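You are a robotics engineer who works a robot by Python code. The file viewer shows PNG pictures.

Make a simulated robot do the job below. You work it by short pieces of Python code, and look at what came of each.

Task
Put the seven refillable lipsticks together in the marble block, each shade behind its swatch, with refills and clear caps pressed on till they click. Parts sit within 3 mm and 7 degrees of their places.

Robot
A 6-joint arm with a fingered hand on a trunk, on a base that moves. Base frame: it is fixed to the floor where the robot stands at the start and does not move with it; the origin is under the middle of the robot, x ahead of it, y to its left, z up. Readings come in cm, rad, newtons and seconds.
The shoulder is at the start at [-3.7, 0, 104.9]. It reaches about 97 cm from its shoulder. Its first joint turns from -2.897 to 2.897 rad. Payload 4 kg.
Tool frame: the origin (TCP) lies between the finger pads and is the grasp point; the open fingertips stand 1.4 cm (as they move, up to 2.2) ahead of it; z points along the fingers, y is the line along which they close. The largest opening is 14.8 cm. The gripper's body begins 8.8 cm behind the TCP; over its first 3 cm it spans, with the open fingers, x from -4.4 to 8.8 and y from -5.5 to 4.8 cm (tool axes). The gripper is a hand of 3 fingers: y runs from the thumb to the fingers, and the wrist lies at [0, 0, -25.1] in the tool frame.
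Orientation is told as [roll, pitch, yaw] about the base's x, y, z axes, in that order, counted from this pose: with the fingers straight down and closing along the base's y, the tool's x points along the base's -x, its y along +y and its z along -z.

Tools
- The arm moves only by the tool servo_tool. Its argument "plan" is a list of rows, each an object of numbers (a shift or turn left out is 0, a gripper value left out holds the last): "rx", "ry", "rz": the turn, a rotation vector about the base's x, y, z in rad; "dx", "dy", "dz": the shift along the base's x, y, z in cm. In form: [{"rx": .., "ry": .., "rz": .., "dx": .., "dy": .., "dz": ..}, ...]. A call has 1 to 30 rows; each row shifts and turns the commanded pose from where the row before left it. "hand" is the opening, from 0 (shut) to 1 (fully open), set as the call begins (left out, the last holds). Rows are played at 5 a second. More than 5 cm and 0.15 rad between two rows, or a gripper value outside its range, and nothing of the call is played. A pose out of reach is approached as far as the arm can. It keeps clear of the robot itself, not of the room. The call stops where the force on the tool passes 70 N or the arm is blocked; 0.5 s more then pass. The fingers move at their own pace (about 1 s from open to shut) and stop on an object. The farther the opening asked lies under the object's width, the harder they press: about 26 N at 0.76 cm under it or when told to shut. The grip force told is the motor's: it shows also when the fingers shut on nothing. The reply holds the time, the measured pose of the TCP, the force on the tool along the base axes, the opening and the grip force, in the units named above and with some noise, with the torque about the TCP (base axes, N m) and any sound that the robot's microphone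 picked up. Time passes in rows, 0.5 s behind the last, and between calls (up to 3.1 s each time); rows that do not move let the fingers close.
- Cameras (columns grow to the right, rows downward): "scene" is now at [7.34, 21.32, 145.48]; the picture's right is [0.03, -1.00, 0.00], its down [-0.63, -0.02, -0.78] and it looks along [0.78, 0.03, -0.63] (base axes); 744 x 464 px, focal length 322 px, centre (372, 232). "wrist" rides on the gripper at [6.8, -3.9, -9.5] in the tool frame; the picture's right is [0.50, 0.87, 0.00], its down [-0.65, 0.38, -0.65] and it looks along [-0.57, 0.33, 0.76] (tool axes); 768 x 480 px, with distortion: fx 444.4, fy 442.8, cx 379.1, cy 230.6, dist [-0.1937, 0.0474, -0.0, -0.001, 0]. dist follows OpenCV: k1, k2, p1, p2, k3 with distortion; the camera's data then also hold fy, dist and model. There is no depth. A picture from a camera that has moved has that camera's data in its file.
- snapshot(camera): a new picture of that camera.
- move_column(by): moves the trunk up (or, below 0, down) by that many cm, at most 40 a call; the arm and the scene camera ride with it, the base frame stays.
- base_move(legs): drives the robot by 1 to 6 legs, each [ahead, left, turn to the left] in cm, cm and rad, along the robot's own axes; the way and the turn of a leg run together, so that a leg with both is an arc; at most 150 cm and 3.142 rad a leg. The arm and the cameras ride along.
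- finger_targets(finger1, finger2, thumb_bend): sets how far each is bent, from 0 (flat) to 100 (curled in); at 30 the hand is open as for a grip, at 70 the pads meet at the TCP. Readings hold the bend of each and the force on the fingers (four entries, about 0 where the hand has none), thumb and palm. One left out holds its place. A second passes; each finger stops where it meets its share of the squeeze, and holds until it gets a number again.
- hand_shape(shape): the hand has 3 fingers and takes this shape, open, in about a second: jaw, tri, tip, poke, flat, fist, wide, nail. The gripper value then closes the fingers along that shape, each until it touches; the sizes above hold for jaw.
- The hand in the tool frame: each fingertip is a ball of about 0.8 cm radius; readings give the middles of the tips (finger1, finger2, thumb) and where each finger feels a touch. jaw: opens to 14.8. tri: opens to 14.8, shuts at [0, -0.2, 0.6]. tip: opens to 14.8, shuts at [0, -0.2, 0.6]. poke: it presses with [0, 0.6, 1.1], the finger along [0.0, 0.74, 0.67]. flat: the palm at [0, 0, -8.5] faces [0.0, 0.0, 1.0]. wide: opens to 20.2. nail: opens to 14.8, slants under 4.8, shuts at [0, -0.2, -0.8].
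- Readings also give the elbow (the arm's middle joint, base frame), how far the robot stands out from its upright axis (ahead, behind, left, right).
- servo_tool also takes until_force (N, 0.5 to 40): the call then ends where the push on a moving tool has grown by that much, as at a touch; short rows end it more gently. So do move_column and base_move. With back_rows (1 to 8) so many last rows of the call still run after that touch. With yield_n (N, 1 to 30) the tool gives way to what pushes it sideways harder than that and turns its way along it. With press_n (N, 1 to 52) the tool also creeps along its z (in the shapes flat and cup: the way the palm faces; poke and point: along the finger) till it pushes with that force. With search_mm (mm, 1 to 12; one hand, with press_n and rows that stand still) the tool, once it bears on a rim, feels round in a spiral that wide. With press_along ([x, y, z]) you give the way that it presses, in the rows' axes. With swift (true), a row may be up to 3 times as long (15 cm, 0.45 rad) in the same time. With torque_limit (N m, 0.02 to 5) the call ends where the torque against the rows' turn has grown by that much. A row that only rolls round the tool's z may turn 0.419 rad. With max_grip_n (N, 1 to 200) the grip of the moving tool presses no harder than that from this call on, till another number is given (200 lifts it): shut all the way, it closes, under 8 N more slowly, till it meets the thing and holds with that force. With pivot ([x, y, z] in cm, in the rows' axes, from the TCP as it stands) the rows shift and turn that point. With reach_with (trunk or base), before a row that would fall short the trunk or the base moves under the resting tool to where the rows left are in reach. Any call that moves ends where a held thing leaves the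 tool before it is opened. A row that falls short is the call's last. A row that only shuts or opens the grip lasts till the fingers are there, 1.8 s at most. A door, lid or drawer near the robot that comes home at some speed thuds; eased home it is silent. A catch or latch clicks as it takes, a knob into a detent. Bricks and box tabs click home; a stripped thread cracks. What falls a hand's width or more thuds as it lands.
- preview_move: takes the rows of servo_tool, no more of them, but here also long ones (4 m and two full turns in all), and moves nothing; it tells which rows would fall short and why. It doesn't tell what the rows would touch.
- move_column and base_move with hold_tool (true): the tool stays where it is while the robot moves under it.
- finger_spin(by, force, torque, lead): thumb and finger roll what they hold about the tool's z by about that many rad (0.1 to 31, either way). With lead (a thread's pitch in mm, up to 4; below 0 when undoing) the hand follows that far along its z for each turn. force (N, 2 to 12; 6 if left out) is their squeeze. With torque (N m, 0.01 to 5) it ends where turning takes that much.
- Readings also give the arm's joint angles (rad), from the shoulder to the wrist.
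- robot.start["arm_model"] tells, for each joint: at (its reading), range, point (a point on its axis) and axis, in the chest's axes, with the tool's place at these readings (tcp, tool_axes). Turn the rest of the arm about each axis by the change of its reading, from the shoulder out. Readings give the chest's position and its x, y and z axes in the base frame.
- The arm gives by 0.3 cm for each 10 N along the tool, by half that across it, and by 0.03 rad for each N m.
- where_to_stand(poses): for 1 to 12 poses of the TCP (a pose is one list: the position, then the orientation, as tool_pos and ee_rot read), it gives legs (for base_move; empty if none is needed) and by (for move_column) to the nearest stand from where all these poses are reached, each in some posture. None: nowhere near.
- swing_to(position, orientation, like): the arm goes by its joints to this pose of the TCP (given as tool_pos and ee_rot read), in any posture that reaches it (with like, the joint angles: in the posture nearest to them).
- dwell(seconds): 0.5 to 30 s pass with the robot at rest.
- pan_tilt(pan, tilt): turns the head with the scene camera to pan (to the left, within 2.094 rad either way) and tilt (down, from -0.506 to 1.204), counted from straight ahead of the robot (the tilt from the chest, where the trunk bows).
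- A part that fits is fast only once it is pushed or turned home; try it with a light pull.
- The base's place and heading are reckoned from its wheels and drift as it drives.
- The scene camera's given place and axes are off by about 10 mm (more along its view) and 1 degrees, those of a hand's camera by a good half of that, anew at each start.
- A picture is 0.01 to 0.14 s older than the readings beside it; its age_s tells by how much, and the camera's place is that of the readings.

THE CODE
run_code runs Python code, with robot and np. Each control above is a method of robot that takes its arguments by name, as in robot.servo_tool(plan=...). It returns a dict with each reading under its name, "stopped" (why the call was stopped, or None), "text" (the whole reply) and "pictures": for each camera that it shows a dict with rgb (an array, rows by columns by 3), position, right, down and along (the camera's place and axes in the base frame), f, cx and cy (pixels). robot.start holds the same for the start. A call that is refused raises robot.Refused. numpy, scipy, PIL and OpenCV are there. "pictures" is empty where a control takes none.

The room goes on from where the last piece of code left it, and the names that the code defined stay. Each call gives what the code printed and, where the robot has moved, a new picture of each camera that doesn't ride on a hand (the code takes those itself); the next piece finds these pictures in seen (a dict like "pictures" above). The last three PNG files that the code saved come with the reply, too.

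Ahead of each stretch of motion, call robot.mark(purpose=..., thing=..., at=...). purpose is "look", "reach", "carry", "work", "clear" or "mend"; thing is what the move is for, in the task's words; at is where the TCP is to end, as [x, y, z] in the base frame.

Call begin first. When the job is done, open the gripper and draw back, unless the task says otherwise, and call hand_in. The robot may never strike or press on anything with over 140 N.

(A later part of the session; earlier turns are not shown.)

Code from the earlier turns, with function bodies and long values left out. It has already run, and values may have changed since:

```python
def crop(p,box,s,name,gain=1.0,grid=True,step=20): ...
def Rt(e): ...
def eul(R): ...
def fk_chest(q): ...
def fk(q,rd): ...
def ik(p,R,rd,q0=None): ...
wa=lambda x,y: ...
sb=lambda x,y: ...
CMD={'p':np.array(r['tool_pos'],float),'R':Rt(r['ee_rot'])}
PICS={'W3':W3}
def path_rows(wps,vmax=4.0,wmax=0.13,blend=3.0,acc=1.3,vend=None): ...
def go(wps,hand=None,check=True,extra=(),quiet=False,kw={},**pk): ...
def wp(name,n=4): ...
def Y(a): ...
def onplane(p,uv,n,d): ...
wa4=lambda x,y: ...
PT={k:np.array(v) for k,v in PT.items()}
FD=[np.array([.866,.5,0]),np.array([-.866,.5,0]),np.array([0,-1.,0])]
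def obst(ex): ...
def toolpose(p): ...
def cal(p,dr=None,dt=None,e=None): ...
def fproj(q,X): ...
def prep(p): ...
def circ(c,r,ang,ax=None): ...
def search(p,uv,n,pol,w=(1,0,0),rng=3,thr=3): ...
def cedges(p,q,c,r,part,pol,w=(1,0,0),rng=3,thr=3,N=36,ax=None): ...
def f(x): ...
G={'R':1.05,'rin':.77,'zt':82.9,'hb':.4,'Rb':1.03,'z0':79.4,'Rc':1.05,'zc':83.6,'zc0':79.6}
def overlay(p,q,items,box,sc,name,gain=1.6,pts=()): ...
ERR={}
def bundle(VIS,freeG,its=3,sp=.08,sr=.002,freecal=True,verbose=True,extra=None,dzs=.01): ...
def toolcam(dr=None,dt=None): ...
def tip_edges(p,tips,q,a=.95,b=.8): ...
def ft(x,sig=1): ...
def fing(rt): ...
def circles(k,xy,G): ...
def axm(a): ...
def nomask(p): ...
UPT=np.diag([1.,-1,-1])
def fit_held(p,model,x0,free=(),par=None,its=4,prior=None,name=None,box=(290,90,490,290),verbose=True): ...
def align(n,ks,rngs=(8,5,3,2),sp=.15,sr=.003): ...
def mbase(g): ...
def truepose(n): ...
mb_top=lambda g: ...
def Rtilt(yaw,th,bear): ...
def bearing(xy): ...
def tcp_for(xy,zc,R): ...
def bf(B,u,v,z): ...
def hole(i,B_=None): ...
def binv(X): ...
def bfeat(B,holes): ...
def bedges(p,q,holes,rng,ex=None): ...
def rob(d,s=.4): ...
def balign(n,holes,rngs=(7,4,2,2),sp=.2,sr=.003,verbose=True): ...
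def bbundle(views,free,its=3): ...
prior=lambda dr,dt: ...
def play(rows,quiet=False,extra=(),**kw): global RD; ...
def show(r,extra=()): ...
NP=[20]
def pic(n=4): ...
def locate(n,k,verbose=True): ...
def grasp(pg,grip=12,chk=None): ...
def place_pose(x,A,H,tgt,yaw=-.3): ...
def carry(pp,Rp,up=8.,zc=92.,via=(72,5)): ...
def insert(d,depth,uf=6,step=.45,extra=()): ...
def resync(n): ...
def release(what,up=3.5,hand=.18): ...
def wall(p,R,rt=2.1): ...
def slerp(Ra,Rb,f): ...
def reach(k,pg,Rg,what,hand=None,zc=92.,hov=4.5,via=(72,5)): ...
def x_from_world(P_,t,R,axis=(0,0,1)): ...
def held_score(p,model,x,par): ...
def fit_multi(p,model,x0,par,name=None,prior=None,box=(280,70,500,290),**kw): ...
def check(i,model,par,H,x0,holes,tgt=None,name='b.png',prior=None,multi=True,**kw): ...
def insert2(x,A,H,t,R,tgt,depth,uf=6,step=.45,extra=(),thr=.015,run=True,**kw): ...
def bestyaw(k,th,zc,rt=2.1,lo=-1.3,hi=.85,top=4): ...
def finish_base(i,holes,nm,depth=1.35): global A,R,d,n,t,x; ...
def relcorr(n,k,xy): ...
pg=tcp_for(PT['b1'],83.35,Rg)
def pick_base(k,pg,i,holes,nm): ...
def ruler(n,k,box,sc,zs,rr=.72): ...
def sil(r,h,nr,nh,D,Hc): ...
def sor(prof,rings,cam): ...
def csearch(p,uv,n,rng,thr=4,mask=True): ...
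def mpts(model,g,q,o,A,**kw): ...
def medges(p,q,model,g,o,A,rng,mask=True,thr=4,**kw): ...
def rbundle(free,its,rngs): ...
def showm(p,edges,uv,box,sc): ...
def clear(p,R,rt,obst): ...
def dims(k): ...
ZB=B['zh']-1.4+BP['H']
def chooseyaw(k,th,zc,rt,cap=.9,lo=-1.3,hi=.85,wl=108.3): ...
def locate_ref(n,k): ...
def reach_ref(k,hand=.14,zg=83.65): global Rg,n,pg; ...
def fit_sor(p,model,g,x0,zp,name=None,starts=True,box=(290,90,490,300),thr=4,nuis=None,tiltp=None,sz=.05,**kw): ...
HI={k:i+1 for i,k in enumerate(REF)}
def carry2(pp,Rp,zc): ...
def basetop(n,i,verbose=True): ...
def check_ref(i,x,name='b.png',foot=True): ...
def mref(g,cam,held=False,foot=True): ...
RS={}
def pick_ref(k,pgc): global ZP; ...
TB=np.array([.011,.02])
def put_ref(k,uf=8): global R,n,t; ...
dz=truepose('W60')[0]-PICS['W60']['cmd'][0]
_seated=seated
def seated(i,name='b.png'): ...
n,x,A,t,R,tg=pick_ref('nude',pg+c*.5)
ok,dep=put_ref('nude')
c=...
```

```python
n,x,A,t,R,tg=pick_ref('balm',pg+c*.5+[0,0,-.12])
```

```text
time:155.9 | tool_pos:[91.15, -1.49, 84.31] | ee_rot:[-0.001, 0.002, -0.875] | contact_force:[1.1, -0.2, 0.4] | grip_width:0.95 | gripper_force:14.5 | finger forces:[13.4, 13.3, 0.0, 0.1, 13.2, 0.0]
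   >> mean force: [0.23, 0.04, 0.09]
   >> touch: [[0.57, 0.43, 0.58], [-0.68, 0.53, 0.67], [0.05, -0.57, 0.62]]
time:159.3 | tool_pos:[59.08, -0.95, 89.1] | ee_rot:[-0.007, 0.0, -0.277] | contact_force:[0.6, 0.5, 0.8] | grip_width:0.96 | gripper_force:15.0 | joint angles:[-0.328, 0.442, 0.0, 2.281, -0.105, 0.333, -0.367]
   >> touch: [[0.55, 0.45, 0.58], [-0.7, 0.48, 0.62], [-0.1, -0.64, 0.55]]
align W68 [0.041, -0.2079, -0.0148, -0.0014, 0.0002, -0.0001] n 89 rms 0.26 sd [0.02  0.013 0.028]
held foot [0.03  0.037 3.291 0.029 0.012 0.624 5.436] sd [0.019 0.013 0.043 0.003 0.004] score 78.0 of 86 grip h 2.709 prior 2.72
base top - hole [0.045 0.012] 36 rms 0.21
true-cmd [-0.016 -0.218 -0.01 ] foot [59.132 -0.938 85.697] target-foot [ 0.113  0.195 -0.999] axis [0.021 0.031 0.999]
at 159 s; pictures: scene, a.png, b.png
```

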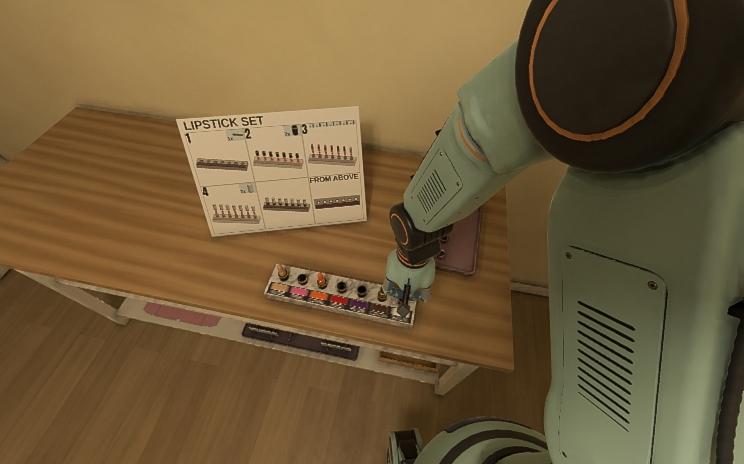

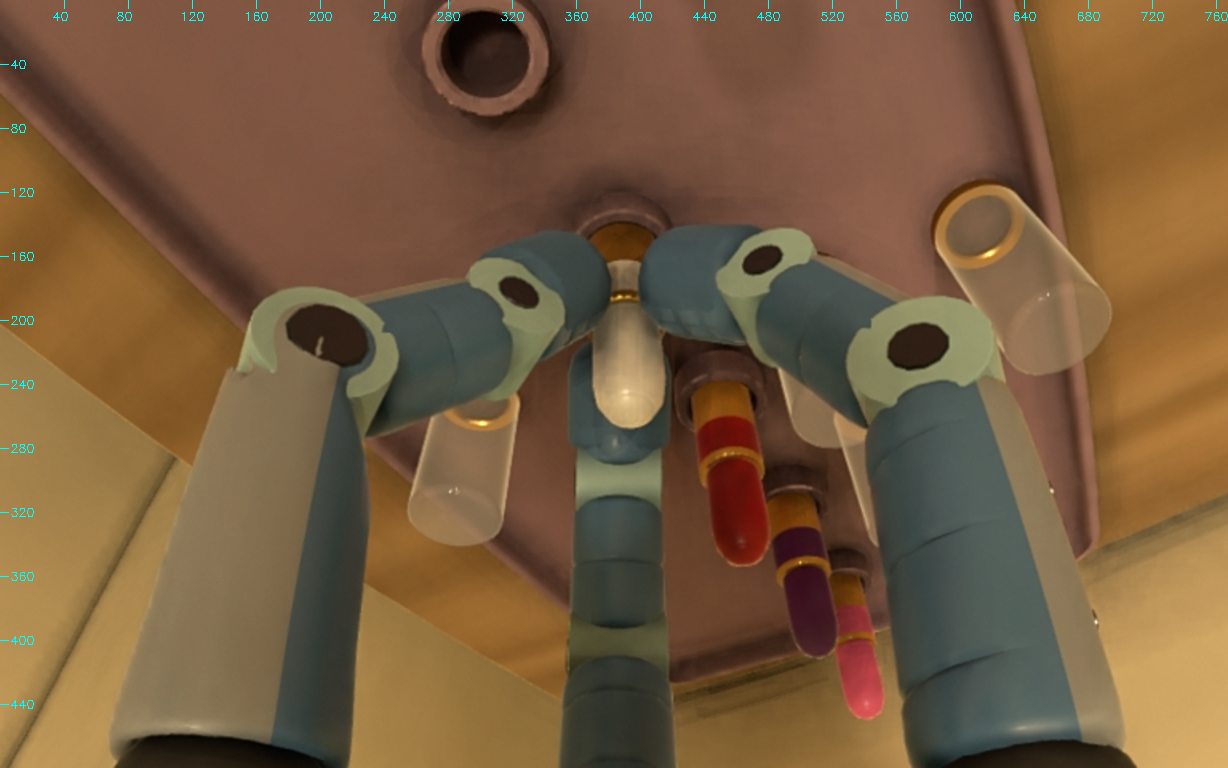

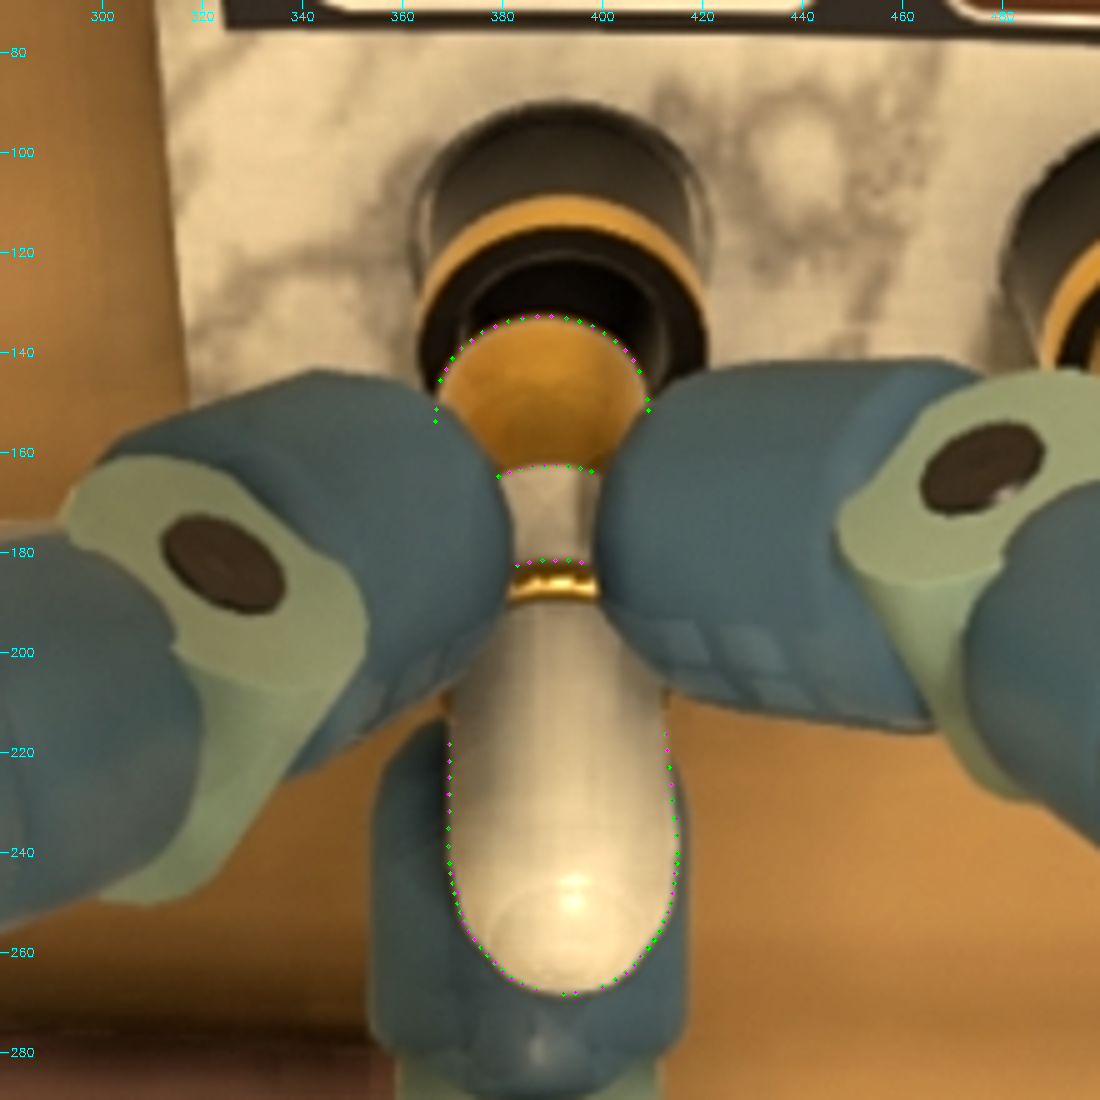

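```python
ok,dep=put_ref('balm');print(ok)
if ok:
    r=release('balm refill in its base',up=4.3,hand=.14);RS[7]=seated(7);c=reach_ref('red',zg=83.55)
```

```text
corr [ 0.118  0.111 -1.001] [ 0.025  0.001 -0.   ]
time:161.9 | tool_pos:[59.28, -0.84, 86.39] | ee_rot:[0.02, 0.006, -0.278] | contact_force:[-0.3, -0.8, 2.1] | grip_width:1.04 | gripper_force:14.8 | finger forces:[15.4, 15.6, 0.0, 0.0, 14.7, 0.1]
   >> touch: [[0.6, 0.35, 0.52], [-0.69, 0.42, 0.5], [-0.05, -0.61, 0.42]]
   >> heard: snap
   >> stopped in row 9: the force on the tool changed by as much as was asked; the commanded pose now lies on the row's line, as far along as the tool got
align W69 [-0.0326, -0.1731, -0.0176, -0.0001, 0.0002, 0.0003] n 83 rms 0.28 sd [0.013 0.008 0.023]
depth 1.6597060056280668
True
time:164.2 | tool_pos:[59.36, -0.87, 90.67] | ee_rot:[0.024, 0.005, -0.277] | contact_force:[0.2, -0.1, -0.5] | grip_width:2.14 | gripper_force:0.1
align W70 [-0.0375, -0.0103, -0.0881, 0.0, 0.0002, -0.0] n 103 rms 0.28 sd [0.024 0.013 0.031]
base top - hole [0.071 0.022] 36 rms 0.25
refill foot [59.251 -0.734 83.081] depth 1.616613606554651 rms 0.24
red yaw (-1.075, 0.17, 'c4')
time:167.4 | tool_pos:[95.93, -0.51, 89.01] | ee_rot:[-0.002, 0.0, -1.072] | contact_force:[-0.3, 0.8, -0.1] | grip_width:2.14 | gripper_force:0.1 | joint angles:[0.079, 1.045, 0.0, 0.929, 0.009, 1.072, -0.08]
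locate red [96.089 -0.316] was [96.015 -0.455] rms 0.55 68
relcorr [ 0.09  -0.064]
at 167 s; pictures: scene, c.png, b.png, a.png
```

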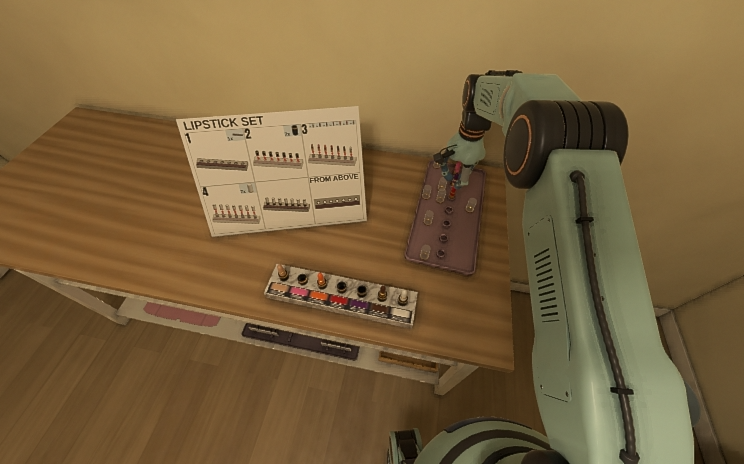

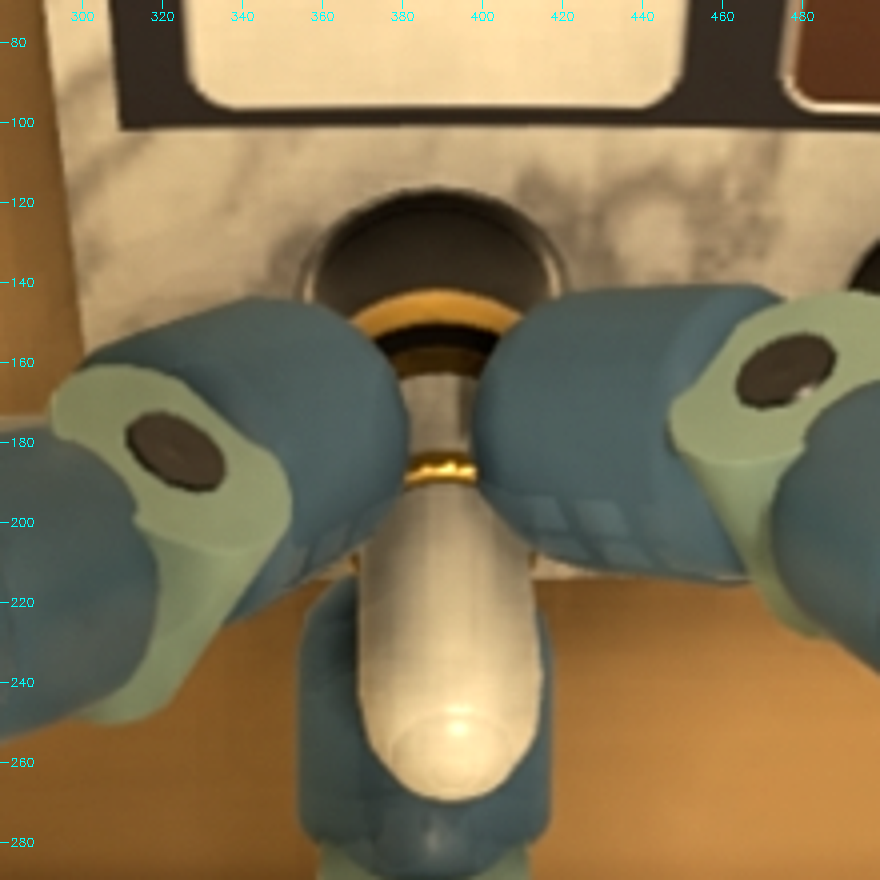

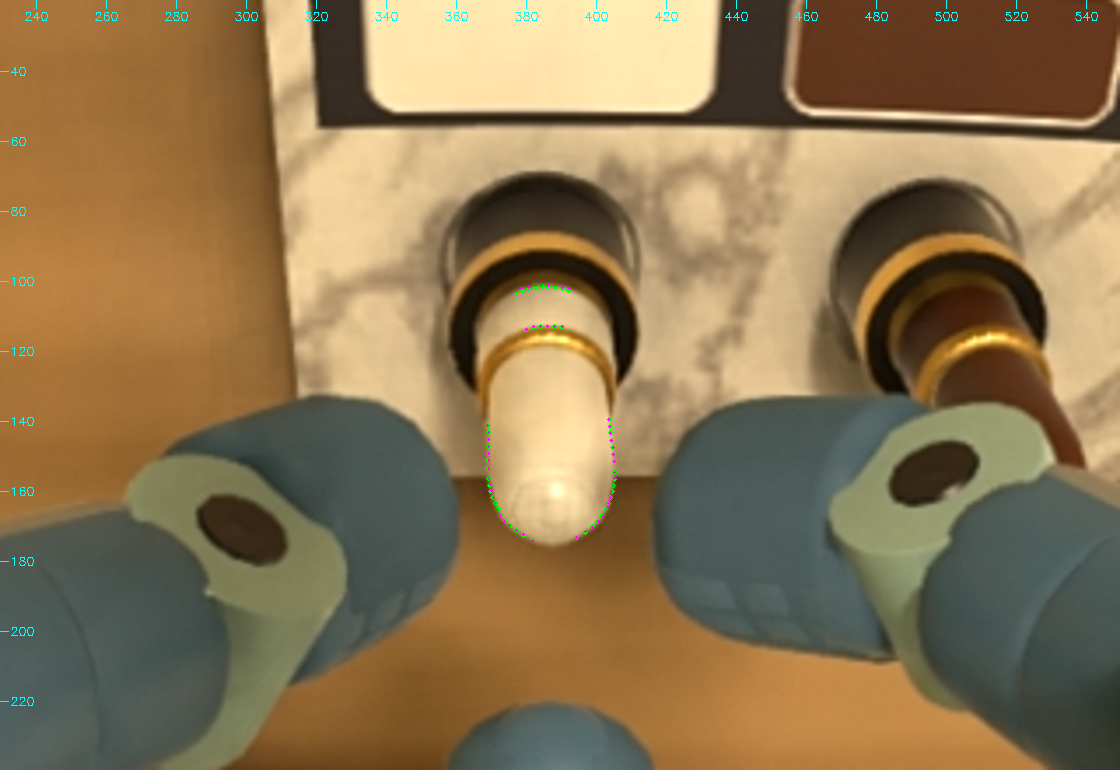

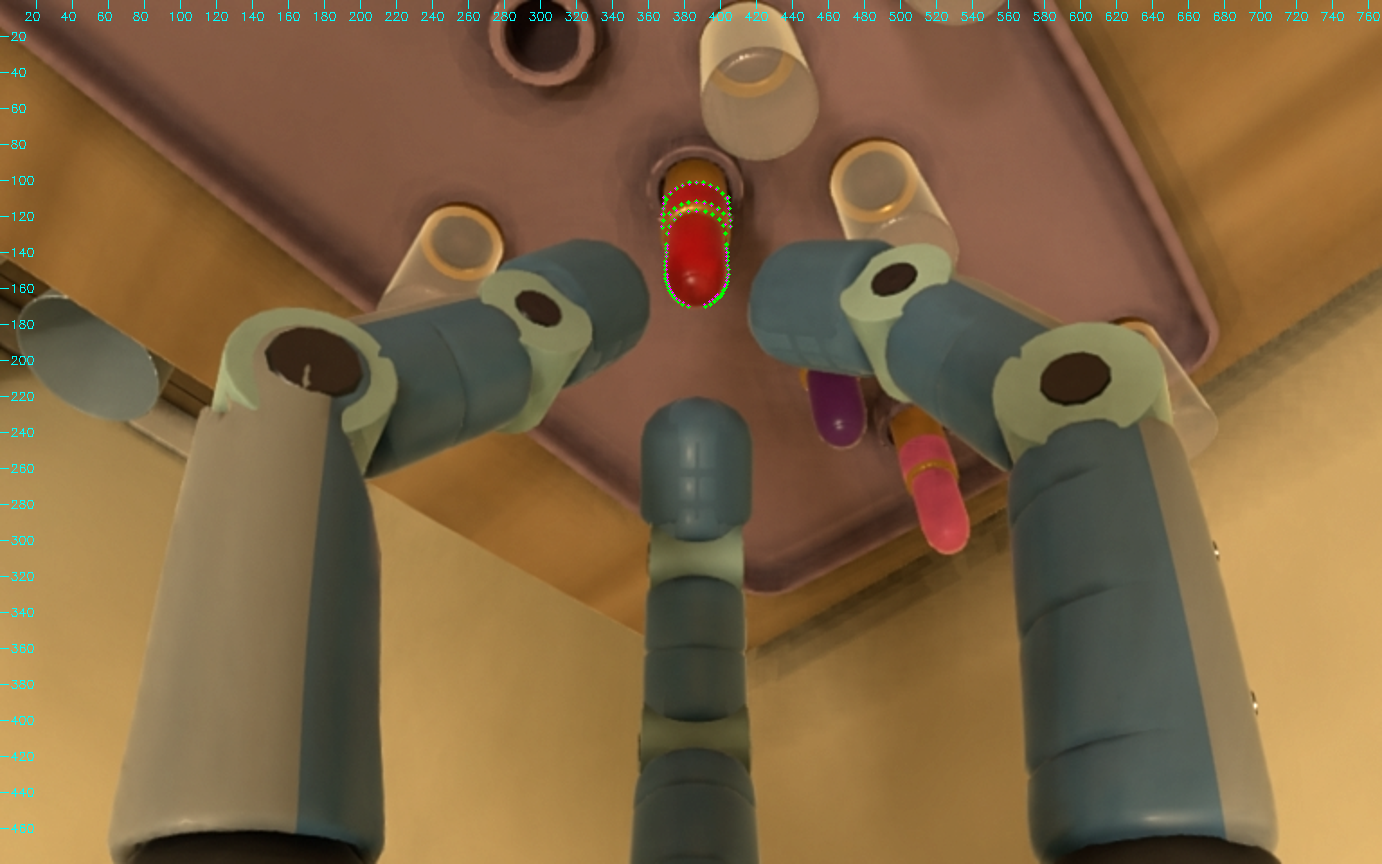

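```python
align(n,['c3','c4','c6']);print(ERR[n],truepose(n)[0]-CMD['p'])
for k in('c4','c6','c3'):locate(n,k)
L=[]
for th in (0,.04,.08,.12):
    for be in (np.arange(0,6.28,.52) if th else [0]):
        for a_ in np.arange(-1.25,-.85,.025):
            R_=Rtilt(a_,th,be);L.append((*clear(tcp_for(PT['red'],83.6,R_),R_,1.85,obst('red')),th,round(float(be),2),round(float(a_),3)))
for th in (0,.04,.08,.12):print(max([l for l in L if l[2]==th]))
```

```text
[-0.078 -0.105  0.056  0.001 -0.     0.001] [-0.094  0.098  0.014]
locate c4 [93.93   2.324] was [93.87   2.211] rms 0.19 29 cam-cmd [-0.016  0.203 -0.042]
locate c6 [98.309  3.435] was [98.258  3.345] rms 0.07 18 cam-cmd [-0.016  0.203 -0.042]
locate c3 [94.387 -6.386] was [94.326 -6.51 ] rms 0.11 18 cam-cmd [-0.016  0.203 -0.042]
(0.17, 'c4', 0, 0.0, -1.075)
(0.2, 'c6', 0.04, 1.04, -1.1)
(0.23, 'c4', 0.08, 1.56, -1.1)
(0.26, 'c6', 0.12, 1.56, -1.125)
at 167 s; pictures: none, as the robot has not moved
```

```python
n,x,A,t,R,tg=pick_ref('red',pg+[.07,-.08,.03])
```

```text
time:170.0 | tool_pos:[95.92, -0.44, 84.28] | ee_rot:[-0.001, 0.0, -1.072] | contact_force:[1.0, -0.2, 0.7] | grip_width:1.29 | gripper_force:15.4 | finger forces:[12.8, 14.0, 0.0, 0.0, 13.2, 0.0]
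   >> mean force: [-0.17, 0.01, 0.22]
   >> touch: [[0.49, 0.37, 0.54], [-0.64, 0.38, 0.51], [-0.02, -0.73, 0.5]]
time:173.8 | tool_pos:[55.48, 13.34, 88.95] | ee_rot:[0.0, 0.0, -0.281] | contact_force:[-0.6, -0.4, -0.8] | grip_width:1.28 | gripper_force:15.3 | joint angles:[-0.595, 0.59, 0.0, 1.951, -0.11, 0.524, -0.103]
   >> touch: [[0.64, 0.37, 0.48], [-0.71, 0.35, 0.54], [-0.14, -0.73, 0.52]]
align W73 [0.0373, 0.0025, -0.0267, 0.0021, 0.0007, 0.0008] n 157 rms 0.23 sd [0.017 0.01  0.011]
held foot [0.002 0.019 3.314 0.017 0.04  0.631 5.445] sd [0.02  0.014 0.046 0.003 0.005] score 65.9 of 86 grip h 2.732 prior 2.77
base top - hole [ 0.005 -0.036] 36 rms 0.23
true-cmd [-0.08   0.15  -0.042] foot [55.525 13.457 85.692] target-foot [ 0.124 -0.214 -0.994] axis [0.047 0.005 0.999]
at 174 s; pictures: scene, a.png, b.png
```

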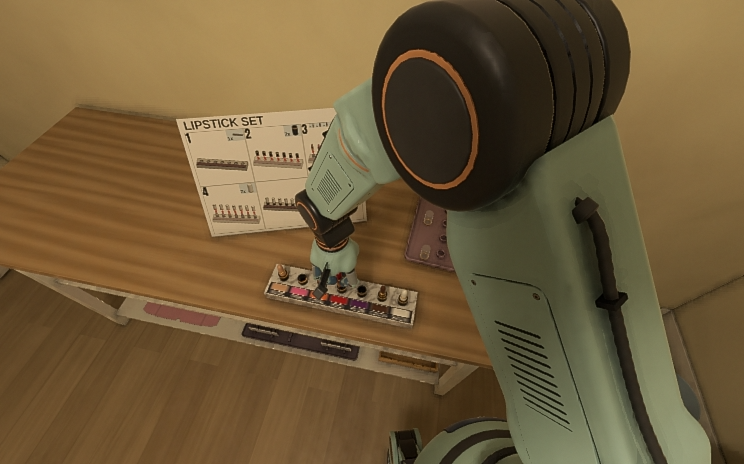

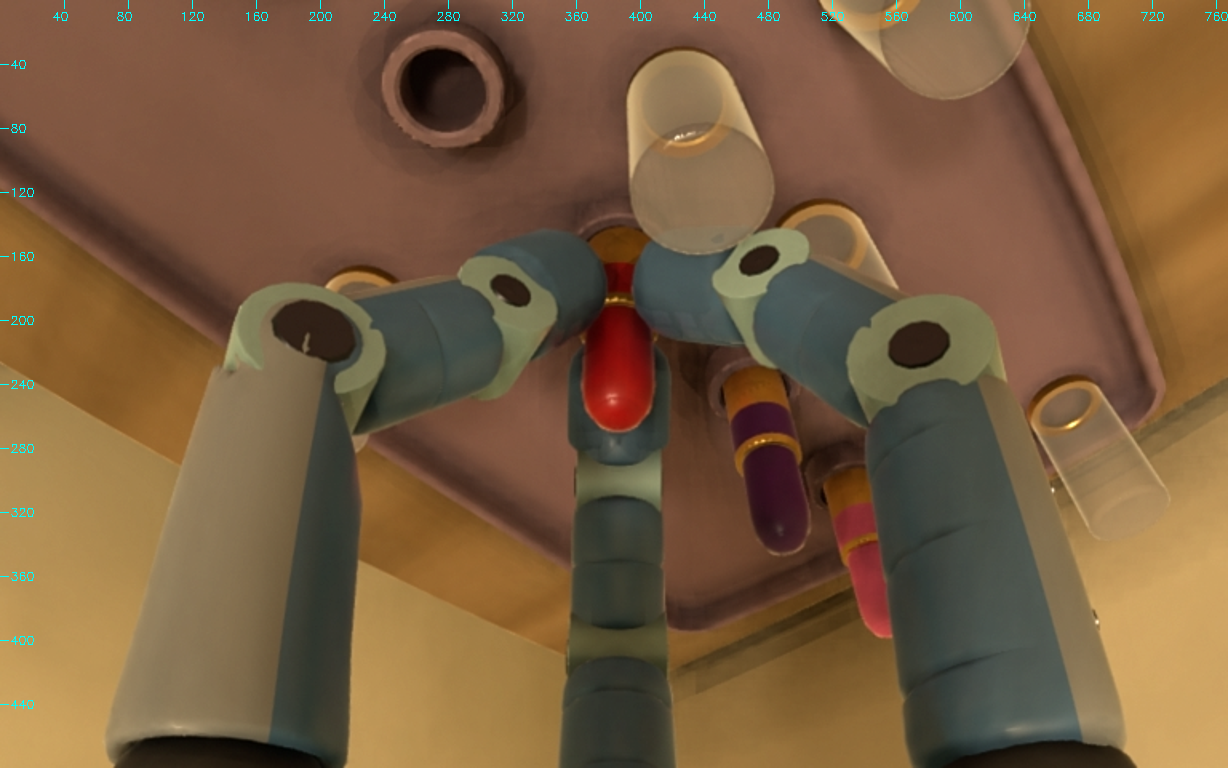

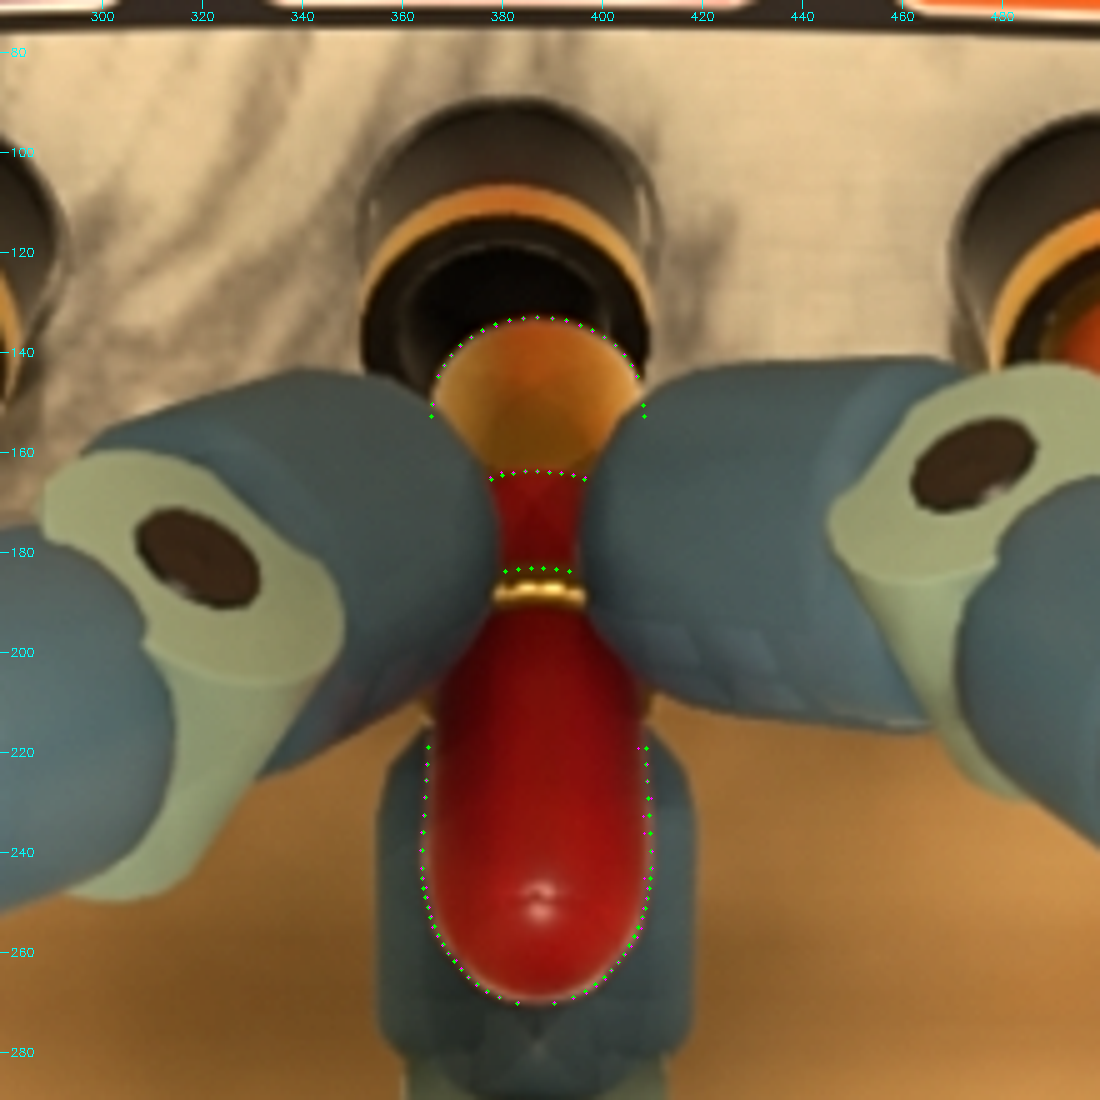

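```python
ok,dep=put_ref('red');print(ok)
if ok:
    r=release('red refill in its base',up=4.3,hand=.14);RS[4]=seated(4);c=reach_ref('plum',zg=83.55)
```

```text
corr [ 0.041 -0.214 -0.995] [-0.    -0.025  0.   ]
time:175.9 | tool_pos:[55.64, 13.02, 86.22] | ee_rot:[0.005, -0.024, -0.279] | contact_force:[-0.7, 0.6, 6.4] | grip_width:1.3 | gripper_force:14.7 | finger forces:[13.7, 15.3, 0.0, 0.0, 12.8, 0.0]
   >> touch: [[0.61, 0.41, 0.45], [-0.72, 0.43, 0.54], [-0.07, -0.64, 0.47]]
   >> heard: snap
align W74 [0.0075, -0.1547, -0.0362, -0.0004, -0.0002, 0.001] n 140 rms 0.23 sd [0.01  0.006 0.009]
depth 1.8187106023083857
True
time:178.8 | tool_pos:[55.58, 13.12, 90.24] | ee_rot:[0.003, -0.027, -0.278] | contact_force:[-0.6, -0.3, -0.3] | grip_width:1.96 | gripper_force:0.0
align W75 [-0.1083, -0.0551, -0.0445, 0.0012, 0.0012, 0.0013] n 167 rms 0.3 sd [0.021 0.011 0.011]
base top - hole [ 0.03  -0.049] 36 rms 0.23
refill foot [55.707 13.232 82.946] depth 1.751972664247873 rms 0.67
plum yaw (0.55, 0.92, 'c6')
time:182.6 | tool_pos:[101.0, 0.33, 89.02] | ee_rot:[-0.009, -0.061, 0.549] | contact_force:[-0.2, 0.6, 0.1] | grip_width:1.96 | gripper_force:0.1 | joint angles:[0.098, 1.208, 0.0, 0.59, 0.01, 1.183, -1.721]
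locate plum [100.872   0.529] was [100.949   0.467] rms 0.63 77
relcorr [-0.089 -0.091]
at 183 s; pictures: scene, c.png, b.png, a.png
```

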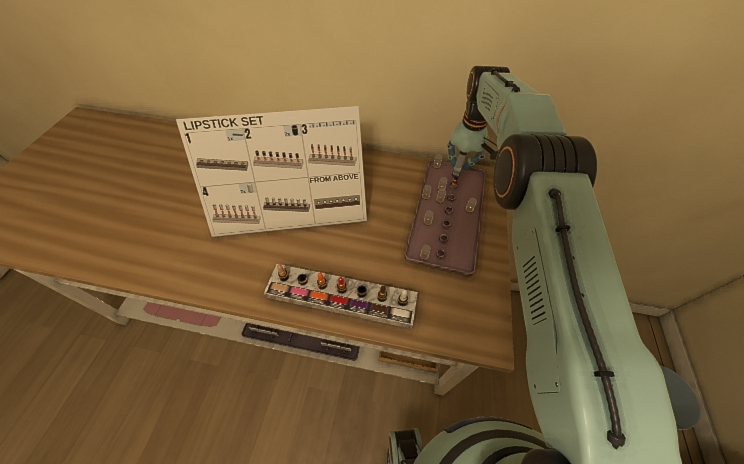

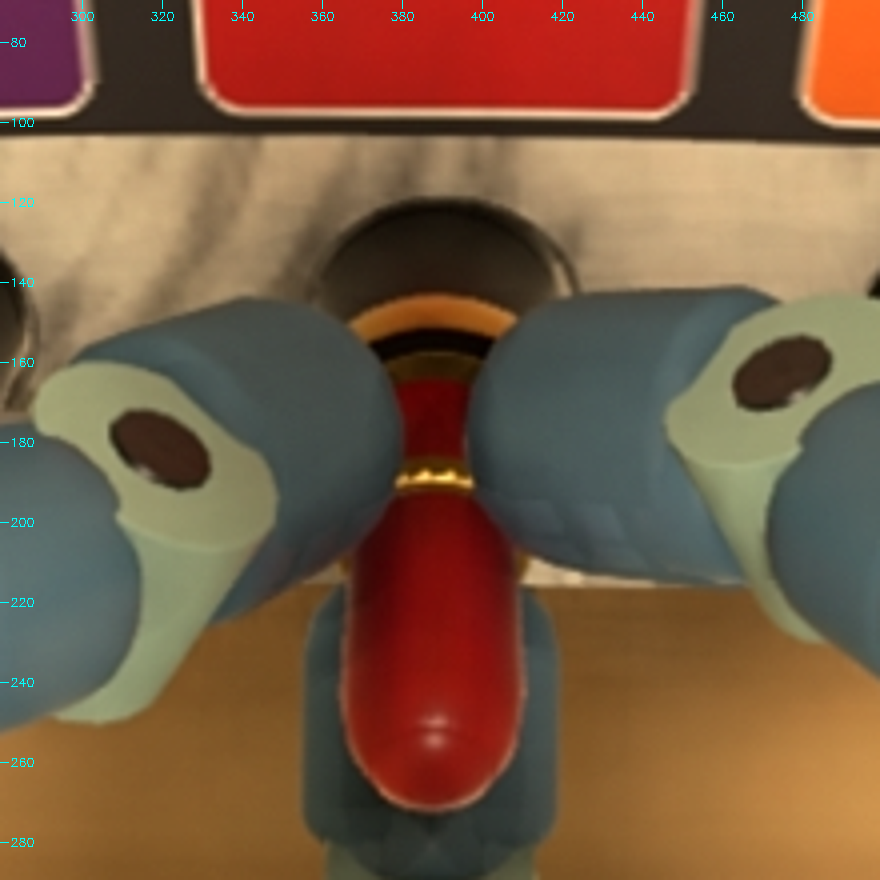

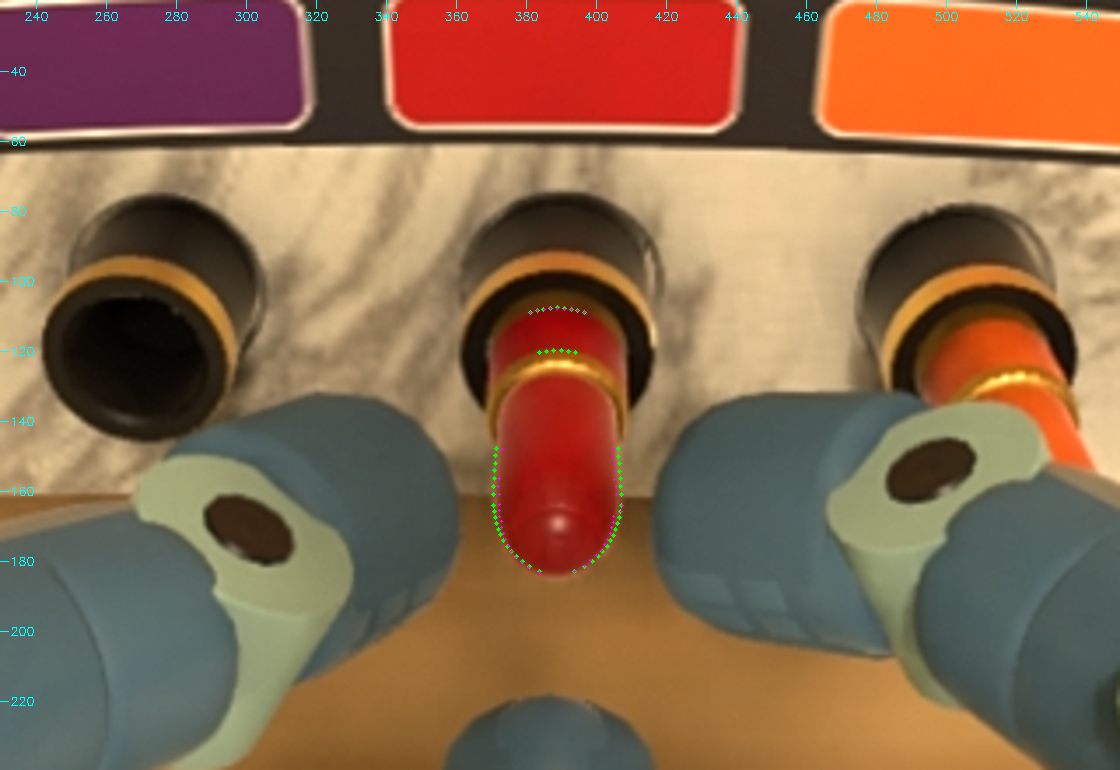

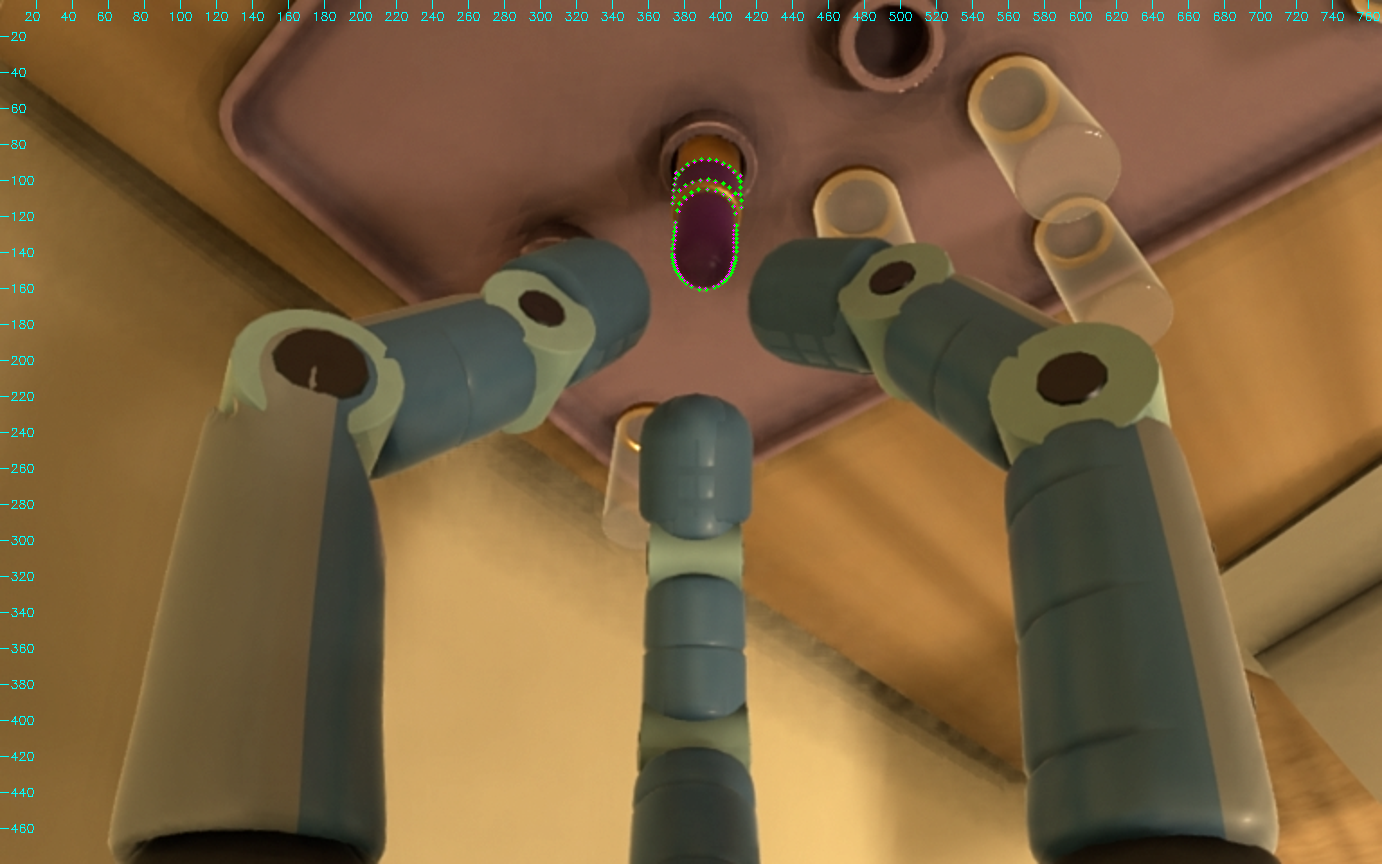

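```python
n,x,A,t,R,tg=pick_ref('plum',pg+c*.5)
```

```text
time:184.8 | tool_pos:[100.83, 0.39, 84.12] | ee_rot:[-0.009, -0.061, 0.549] | contact_force:[-0.3, 0.1, 0.2] | grip_width:1.02 | gripper_force:15.2 | finger forces:[11.9, 11.3, 0.1, 0.0, 11.8, 0.1]
   >> mean force: [-0.12, 0.05, 0.41]
   >> touch: [[0.63, 0.26, 0.62], [-0.69, 0.46, 0.58], [0.05, -0.65, 0.59]]
time:188.8 | tool_pos:[56.68, 8.68, 89.07] | ee_rot:[-0.009, -0.028, -0.273] | contact_force:[-0.3, -0.4, -0.7] | grip_width:1.12 | gripper_force:14.8 | joint angles:[-0.536, 0.532, 0.0, 2.077, -0.183, 0.456, -0.099]
   >> touch: [[0.59, 0.21, 0.62], [-0.74, 0.49, 0.55], [0.0, -0.65, 0.51]]
align W78 [-0.02, -0.0484, 0.006, 0.0004, 0.0009, -0.0006] n 136 rms 0.27 sd [0.018 0.011 0.012]
held foot [0.065 0.009 3.328 0.021 0.056 0.612 5.433] sd [0.019 0.013 0.046 0.003 0.005] score 70.1 of 86 grip h 2.746 prior 2.74
base top - hole [ 0.047 -0.01 ] 36 rms 0.21
true-cmd [-0.006 -0.004  0.019] foot [56.796  8.585 85.707] target-foot [ 0.079  0.006 -1.009] axis [0.035 0.021 0.999]
at 189 s; pictures: scene, a.png, b.png
```

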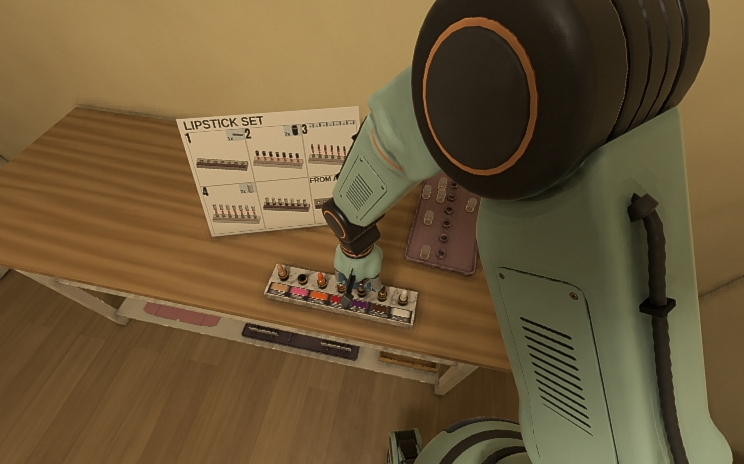

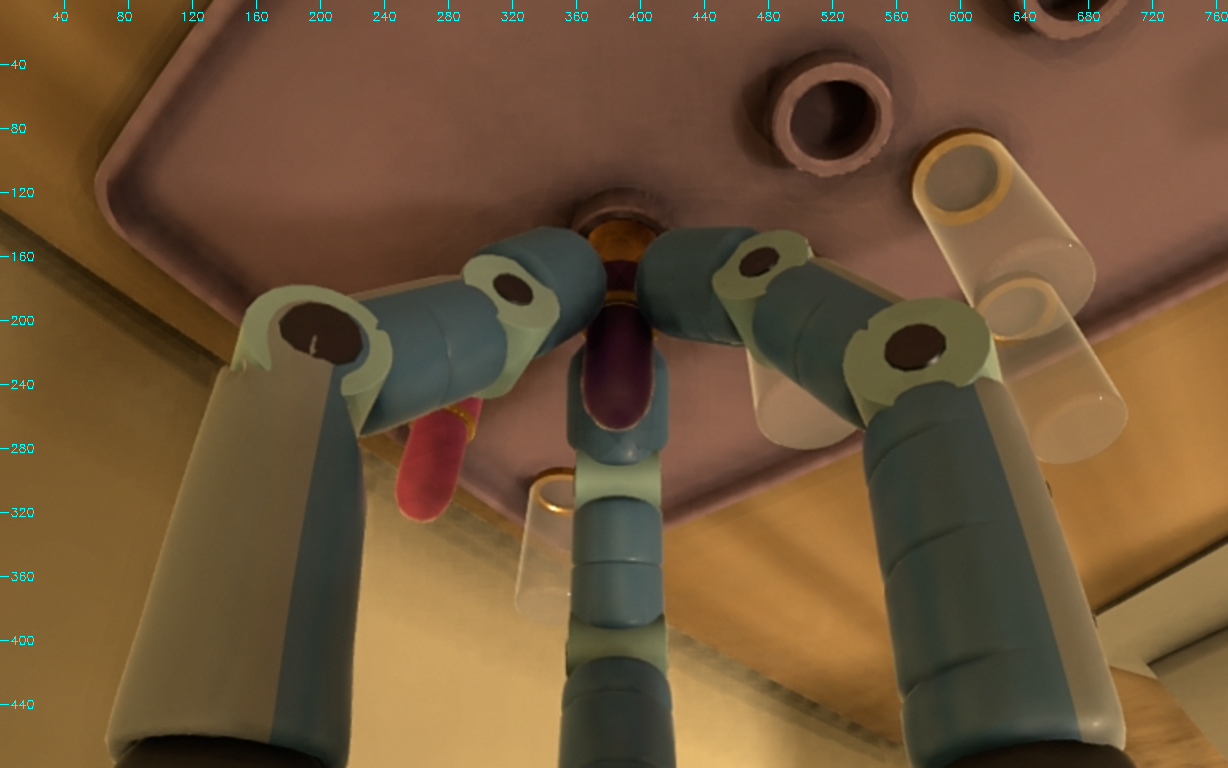

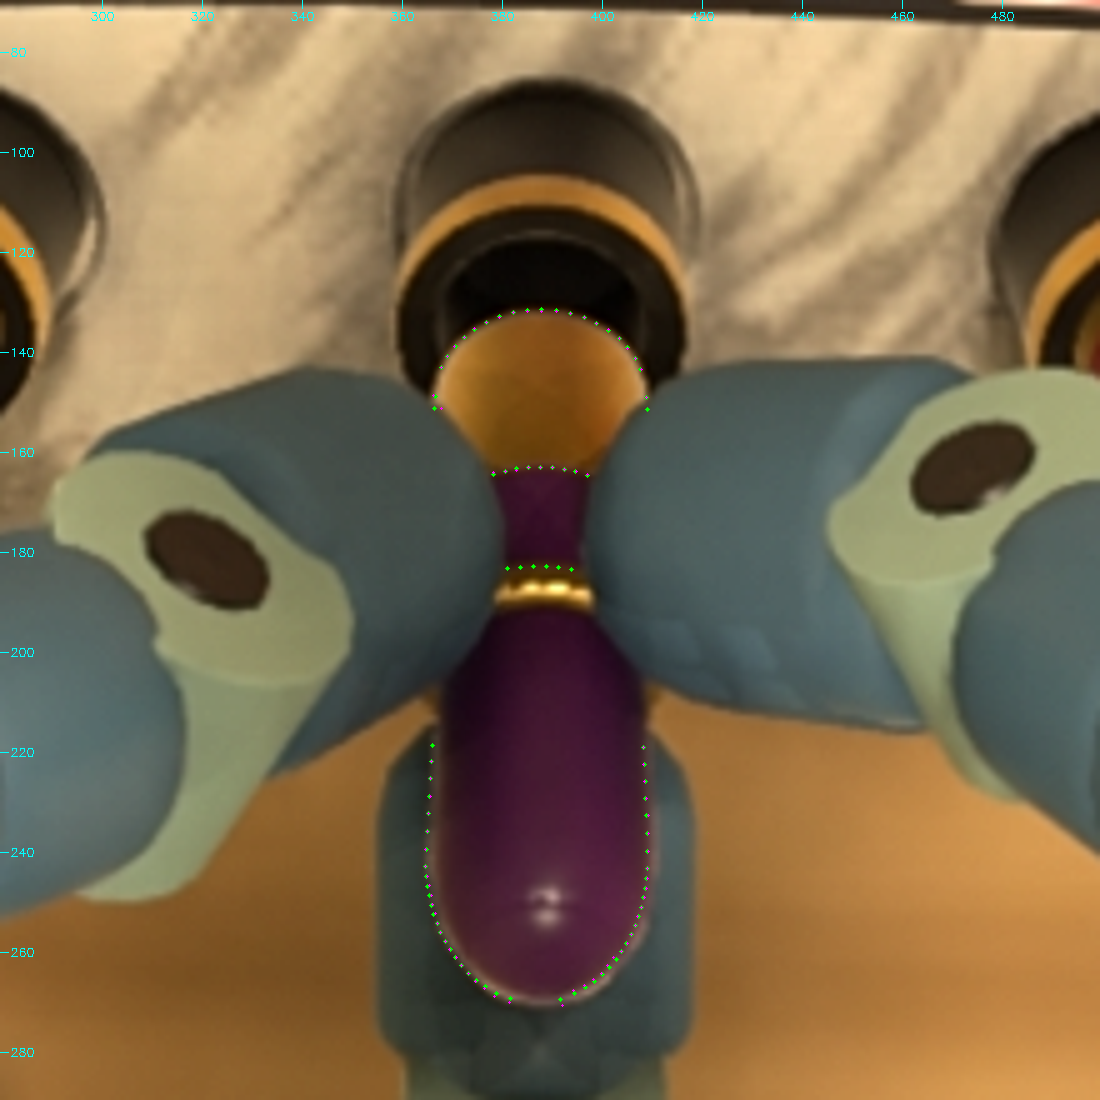

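```python
ok,dep=put_ref('plum');print(ok)
if ok:
    r=release('plum refill in its base',up=4.3,hand=.14);RS[5]=seated(5)
    Rg=Rtilt(.65,.25,bearing(PT['pink']));pg=tcp_for(PT['pink'],83.55,Rg);print(clear(pg,Rg,1.85,obst('pink')),wall(pg,Rg),[(pg+Rg@(d_*1.3+[0,0,.58]))[2]-G['z0'] for d_ in FD])
    reach('pink',pg,Rg,'pink refill',hand=.14,zc=93,hov=5.0)
    n=pic();c=relcorr(n,'pink',locate_ref(n,'pink'))
```

```text
corr [ 0.036 -0.048 -1.01 ] [ 0.016 -0.013  0.   ]
time:191.4 | tool_pos:[56.92, 8.48, 86.33] | ee_rot:[0.015, -0.042, -0.273] | contact_force:[-0.8, 0.6, 3.3] | grip_width:1.17 | gripper_force:15.0 | finger forces:[15.5, 14.5, 0.0, 0.1, 14.2, 0.0]
   >> touch: [[0.54, 0.28, 0.45], [-0.64, 0.4, 0.52], [-0.02, -0.71, 0.61]]
   >> heard: snap
   >> stopped in row 9: the force on the tool changed by as much as was asked; the commanded pose now lies on the row's line, as far along as the tool got
align W79 [-0.0176, -0.2683, -0.1075, -0.0009, 0.0002, 0.0016] n 129 rms 0.25 sd [0.01  0.006 0.01 ]
depth 1.7476882879249303
True
time:193.7 | tool_pos:[56.75, 8.46, 90.49] | ee_rot:[0.015, -0.042, -0.273] | contact_force:[-0.3, -0.2, 0.8] | grip_width:2.14 | gripper_force:0.1
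align W80 [-0.0981, -0.0411, 0.0596, 0.0011, 0.0011, 0.0014] n 145 rms 0.26 sd [0.022 0.012 0.013]
base top - hole [0.063 0.01 ] 36 rms 0.24
refill foot [56.919  8.609 82.965] depth 1.732524575169208 rms 0.62
(1.69, 'c6') (np.float64(106.05), np.float64(105.99)) [np.float64(2.4294785479476673), np.float64(2.9678111758549903), np.float64(2.8226686034462745)]
time:197.3 | tool_pos:[105.72, 1.25, 89.03] | ee_rot:[-0.067, -0.241, 0.656] | contact_force:[-0.8, -0.5, -0.2] | grip_width:2.14 | gripper_force:0.1 | joint angles:[0.11, 1.222, 0.0, 0.579, 0.01, 0.993, -1.831]
locate pink [105.93    1.265] was [105.877   1.405] rms 0.52 85
relcorr [ 0.007 -0.141]
at 197 s; pictures: scene, c.png, b.png, a.png
```

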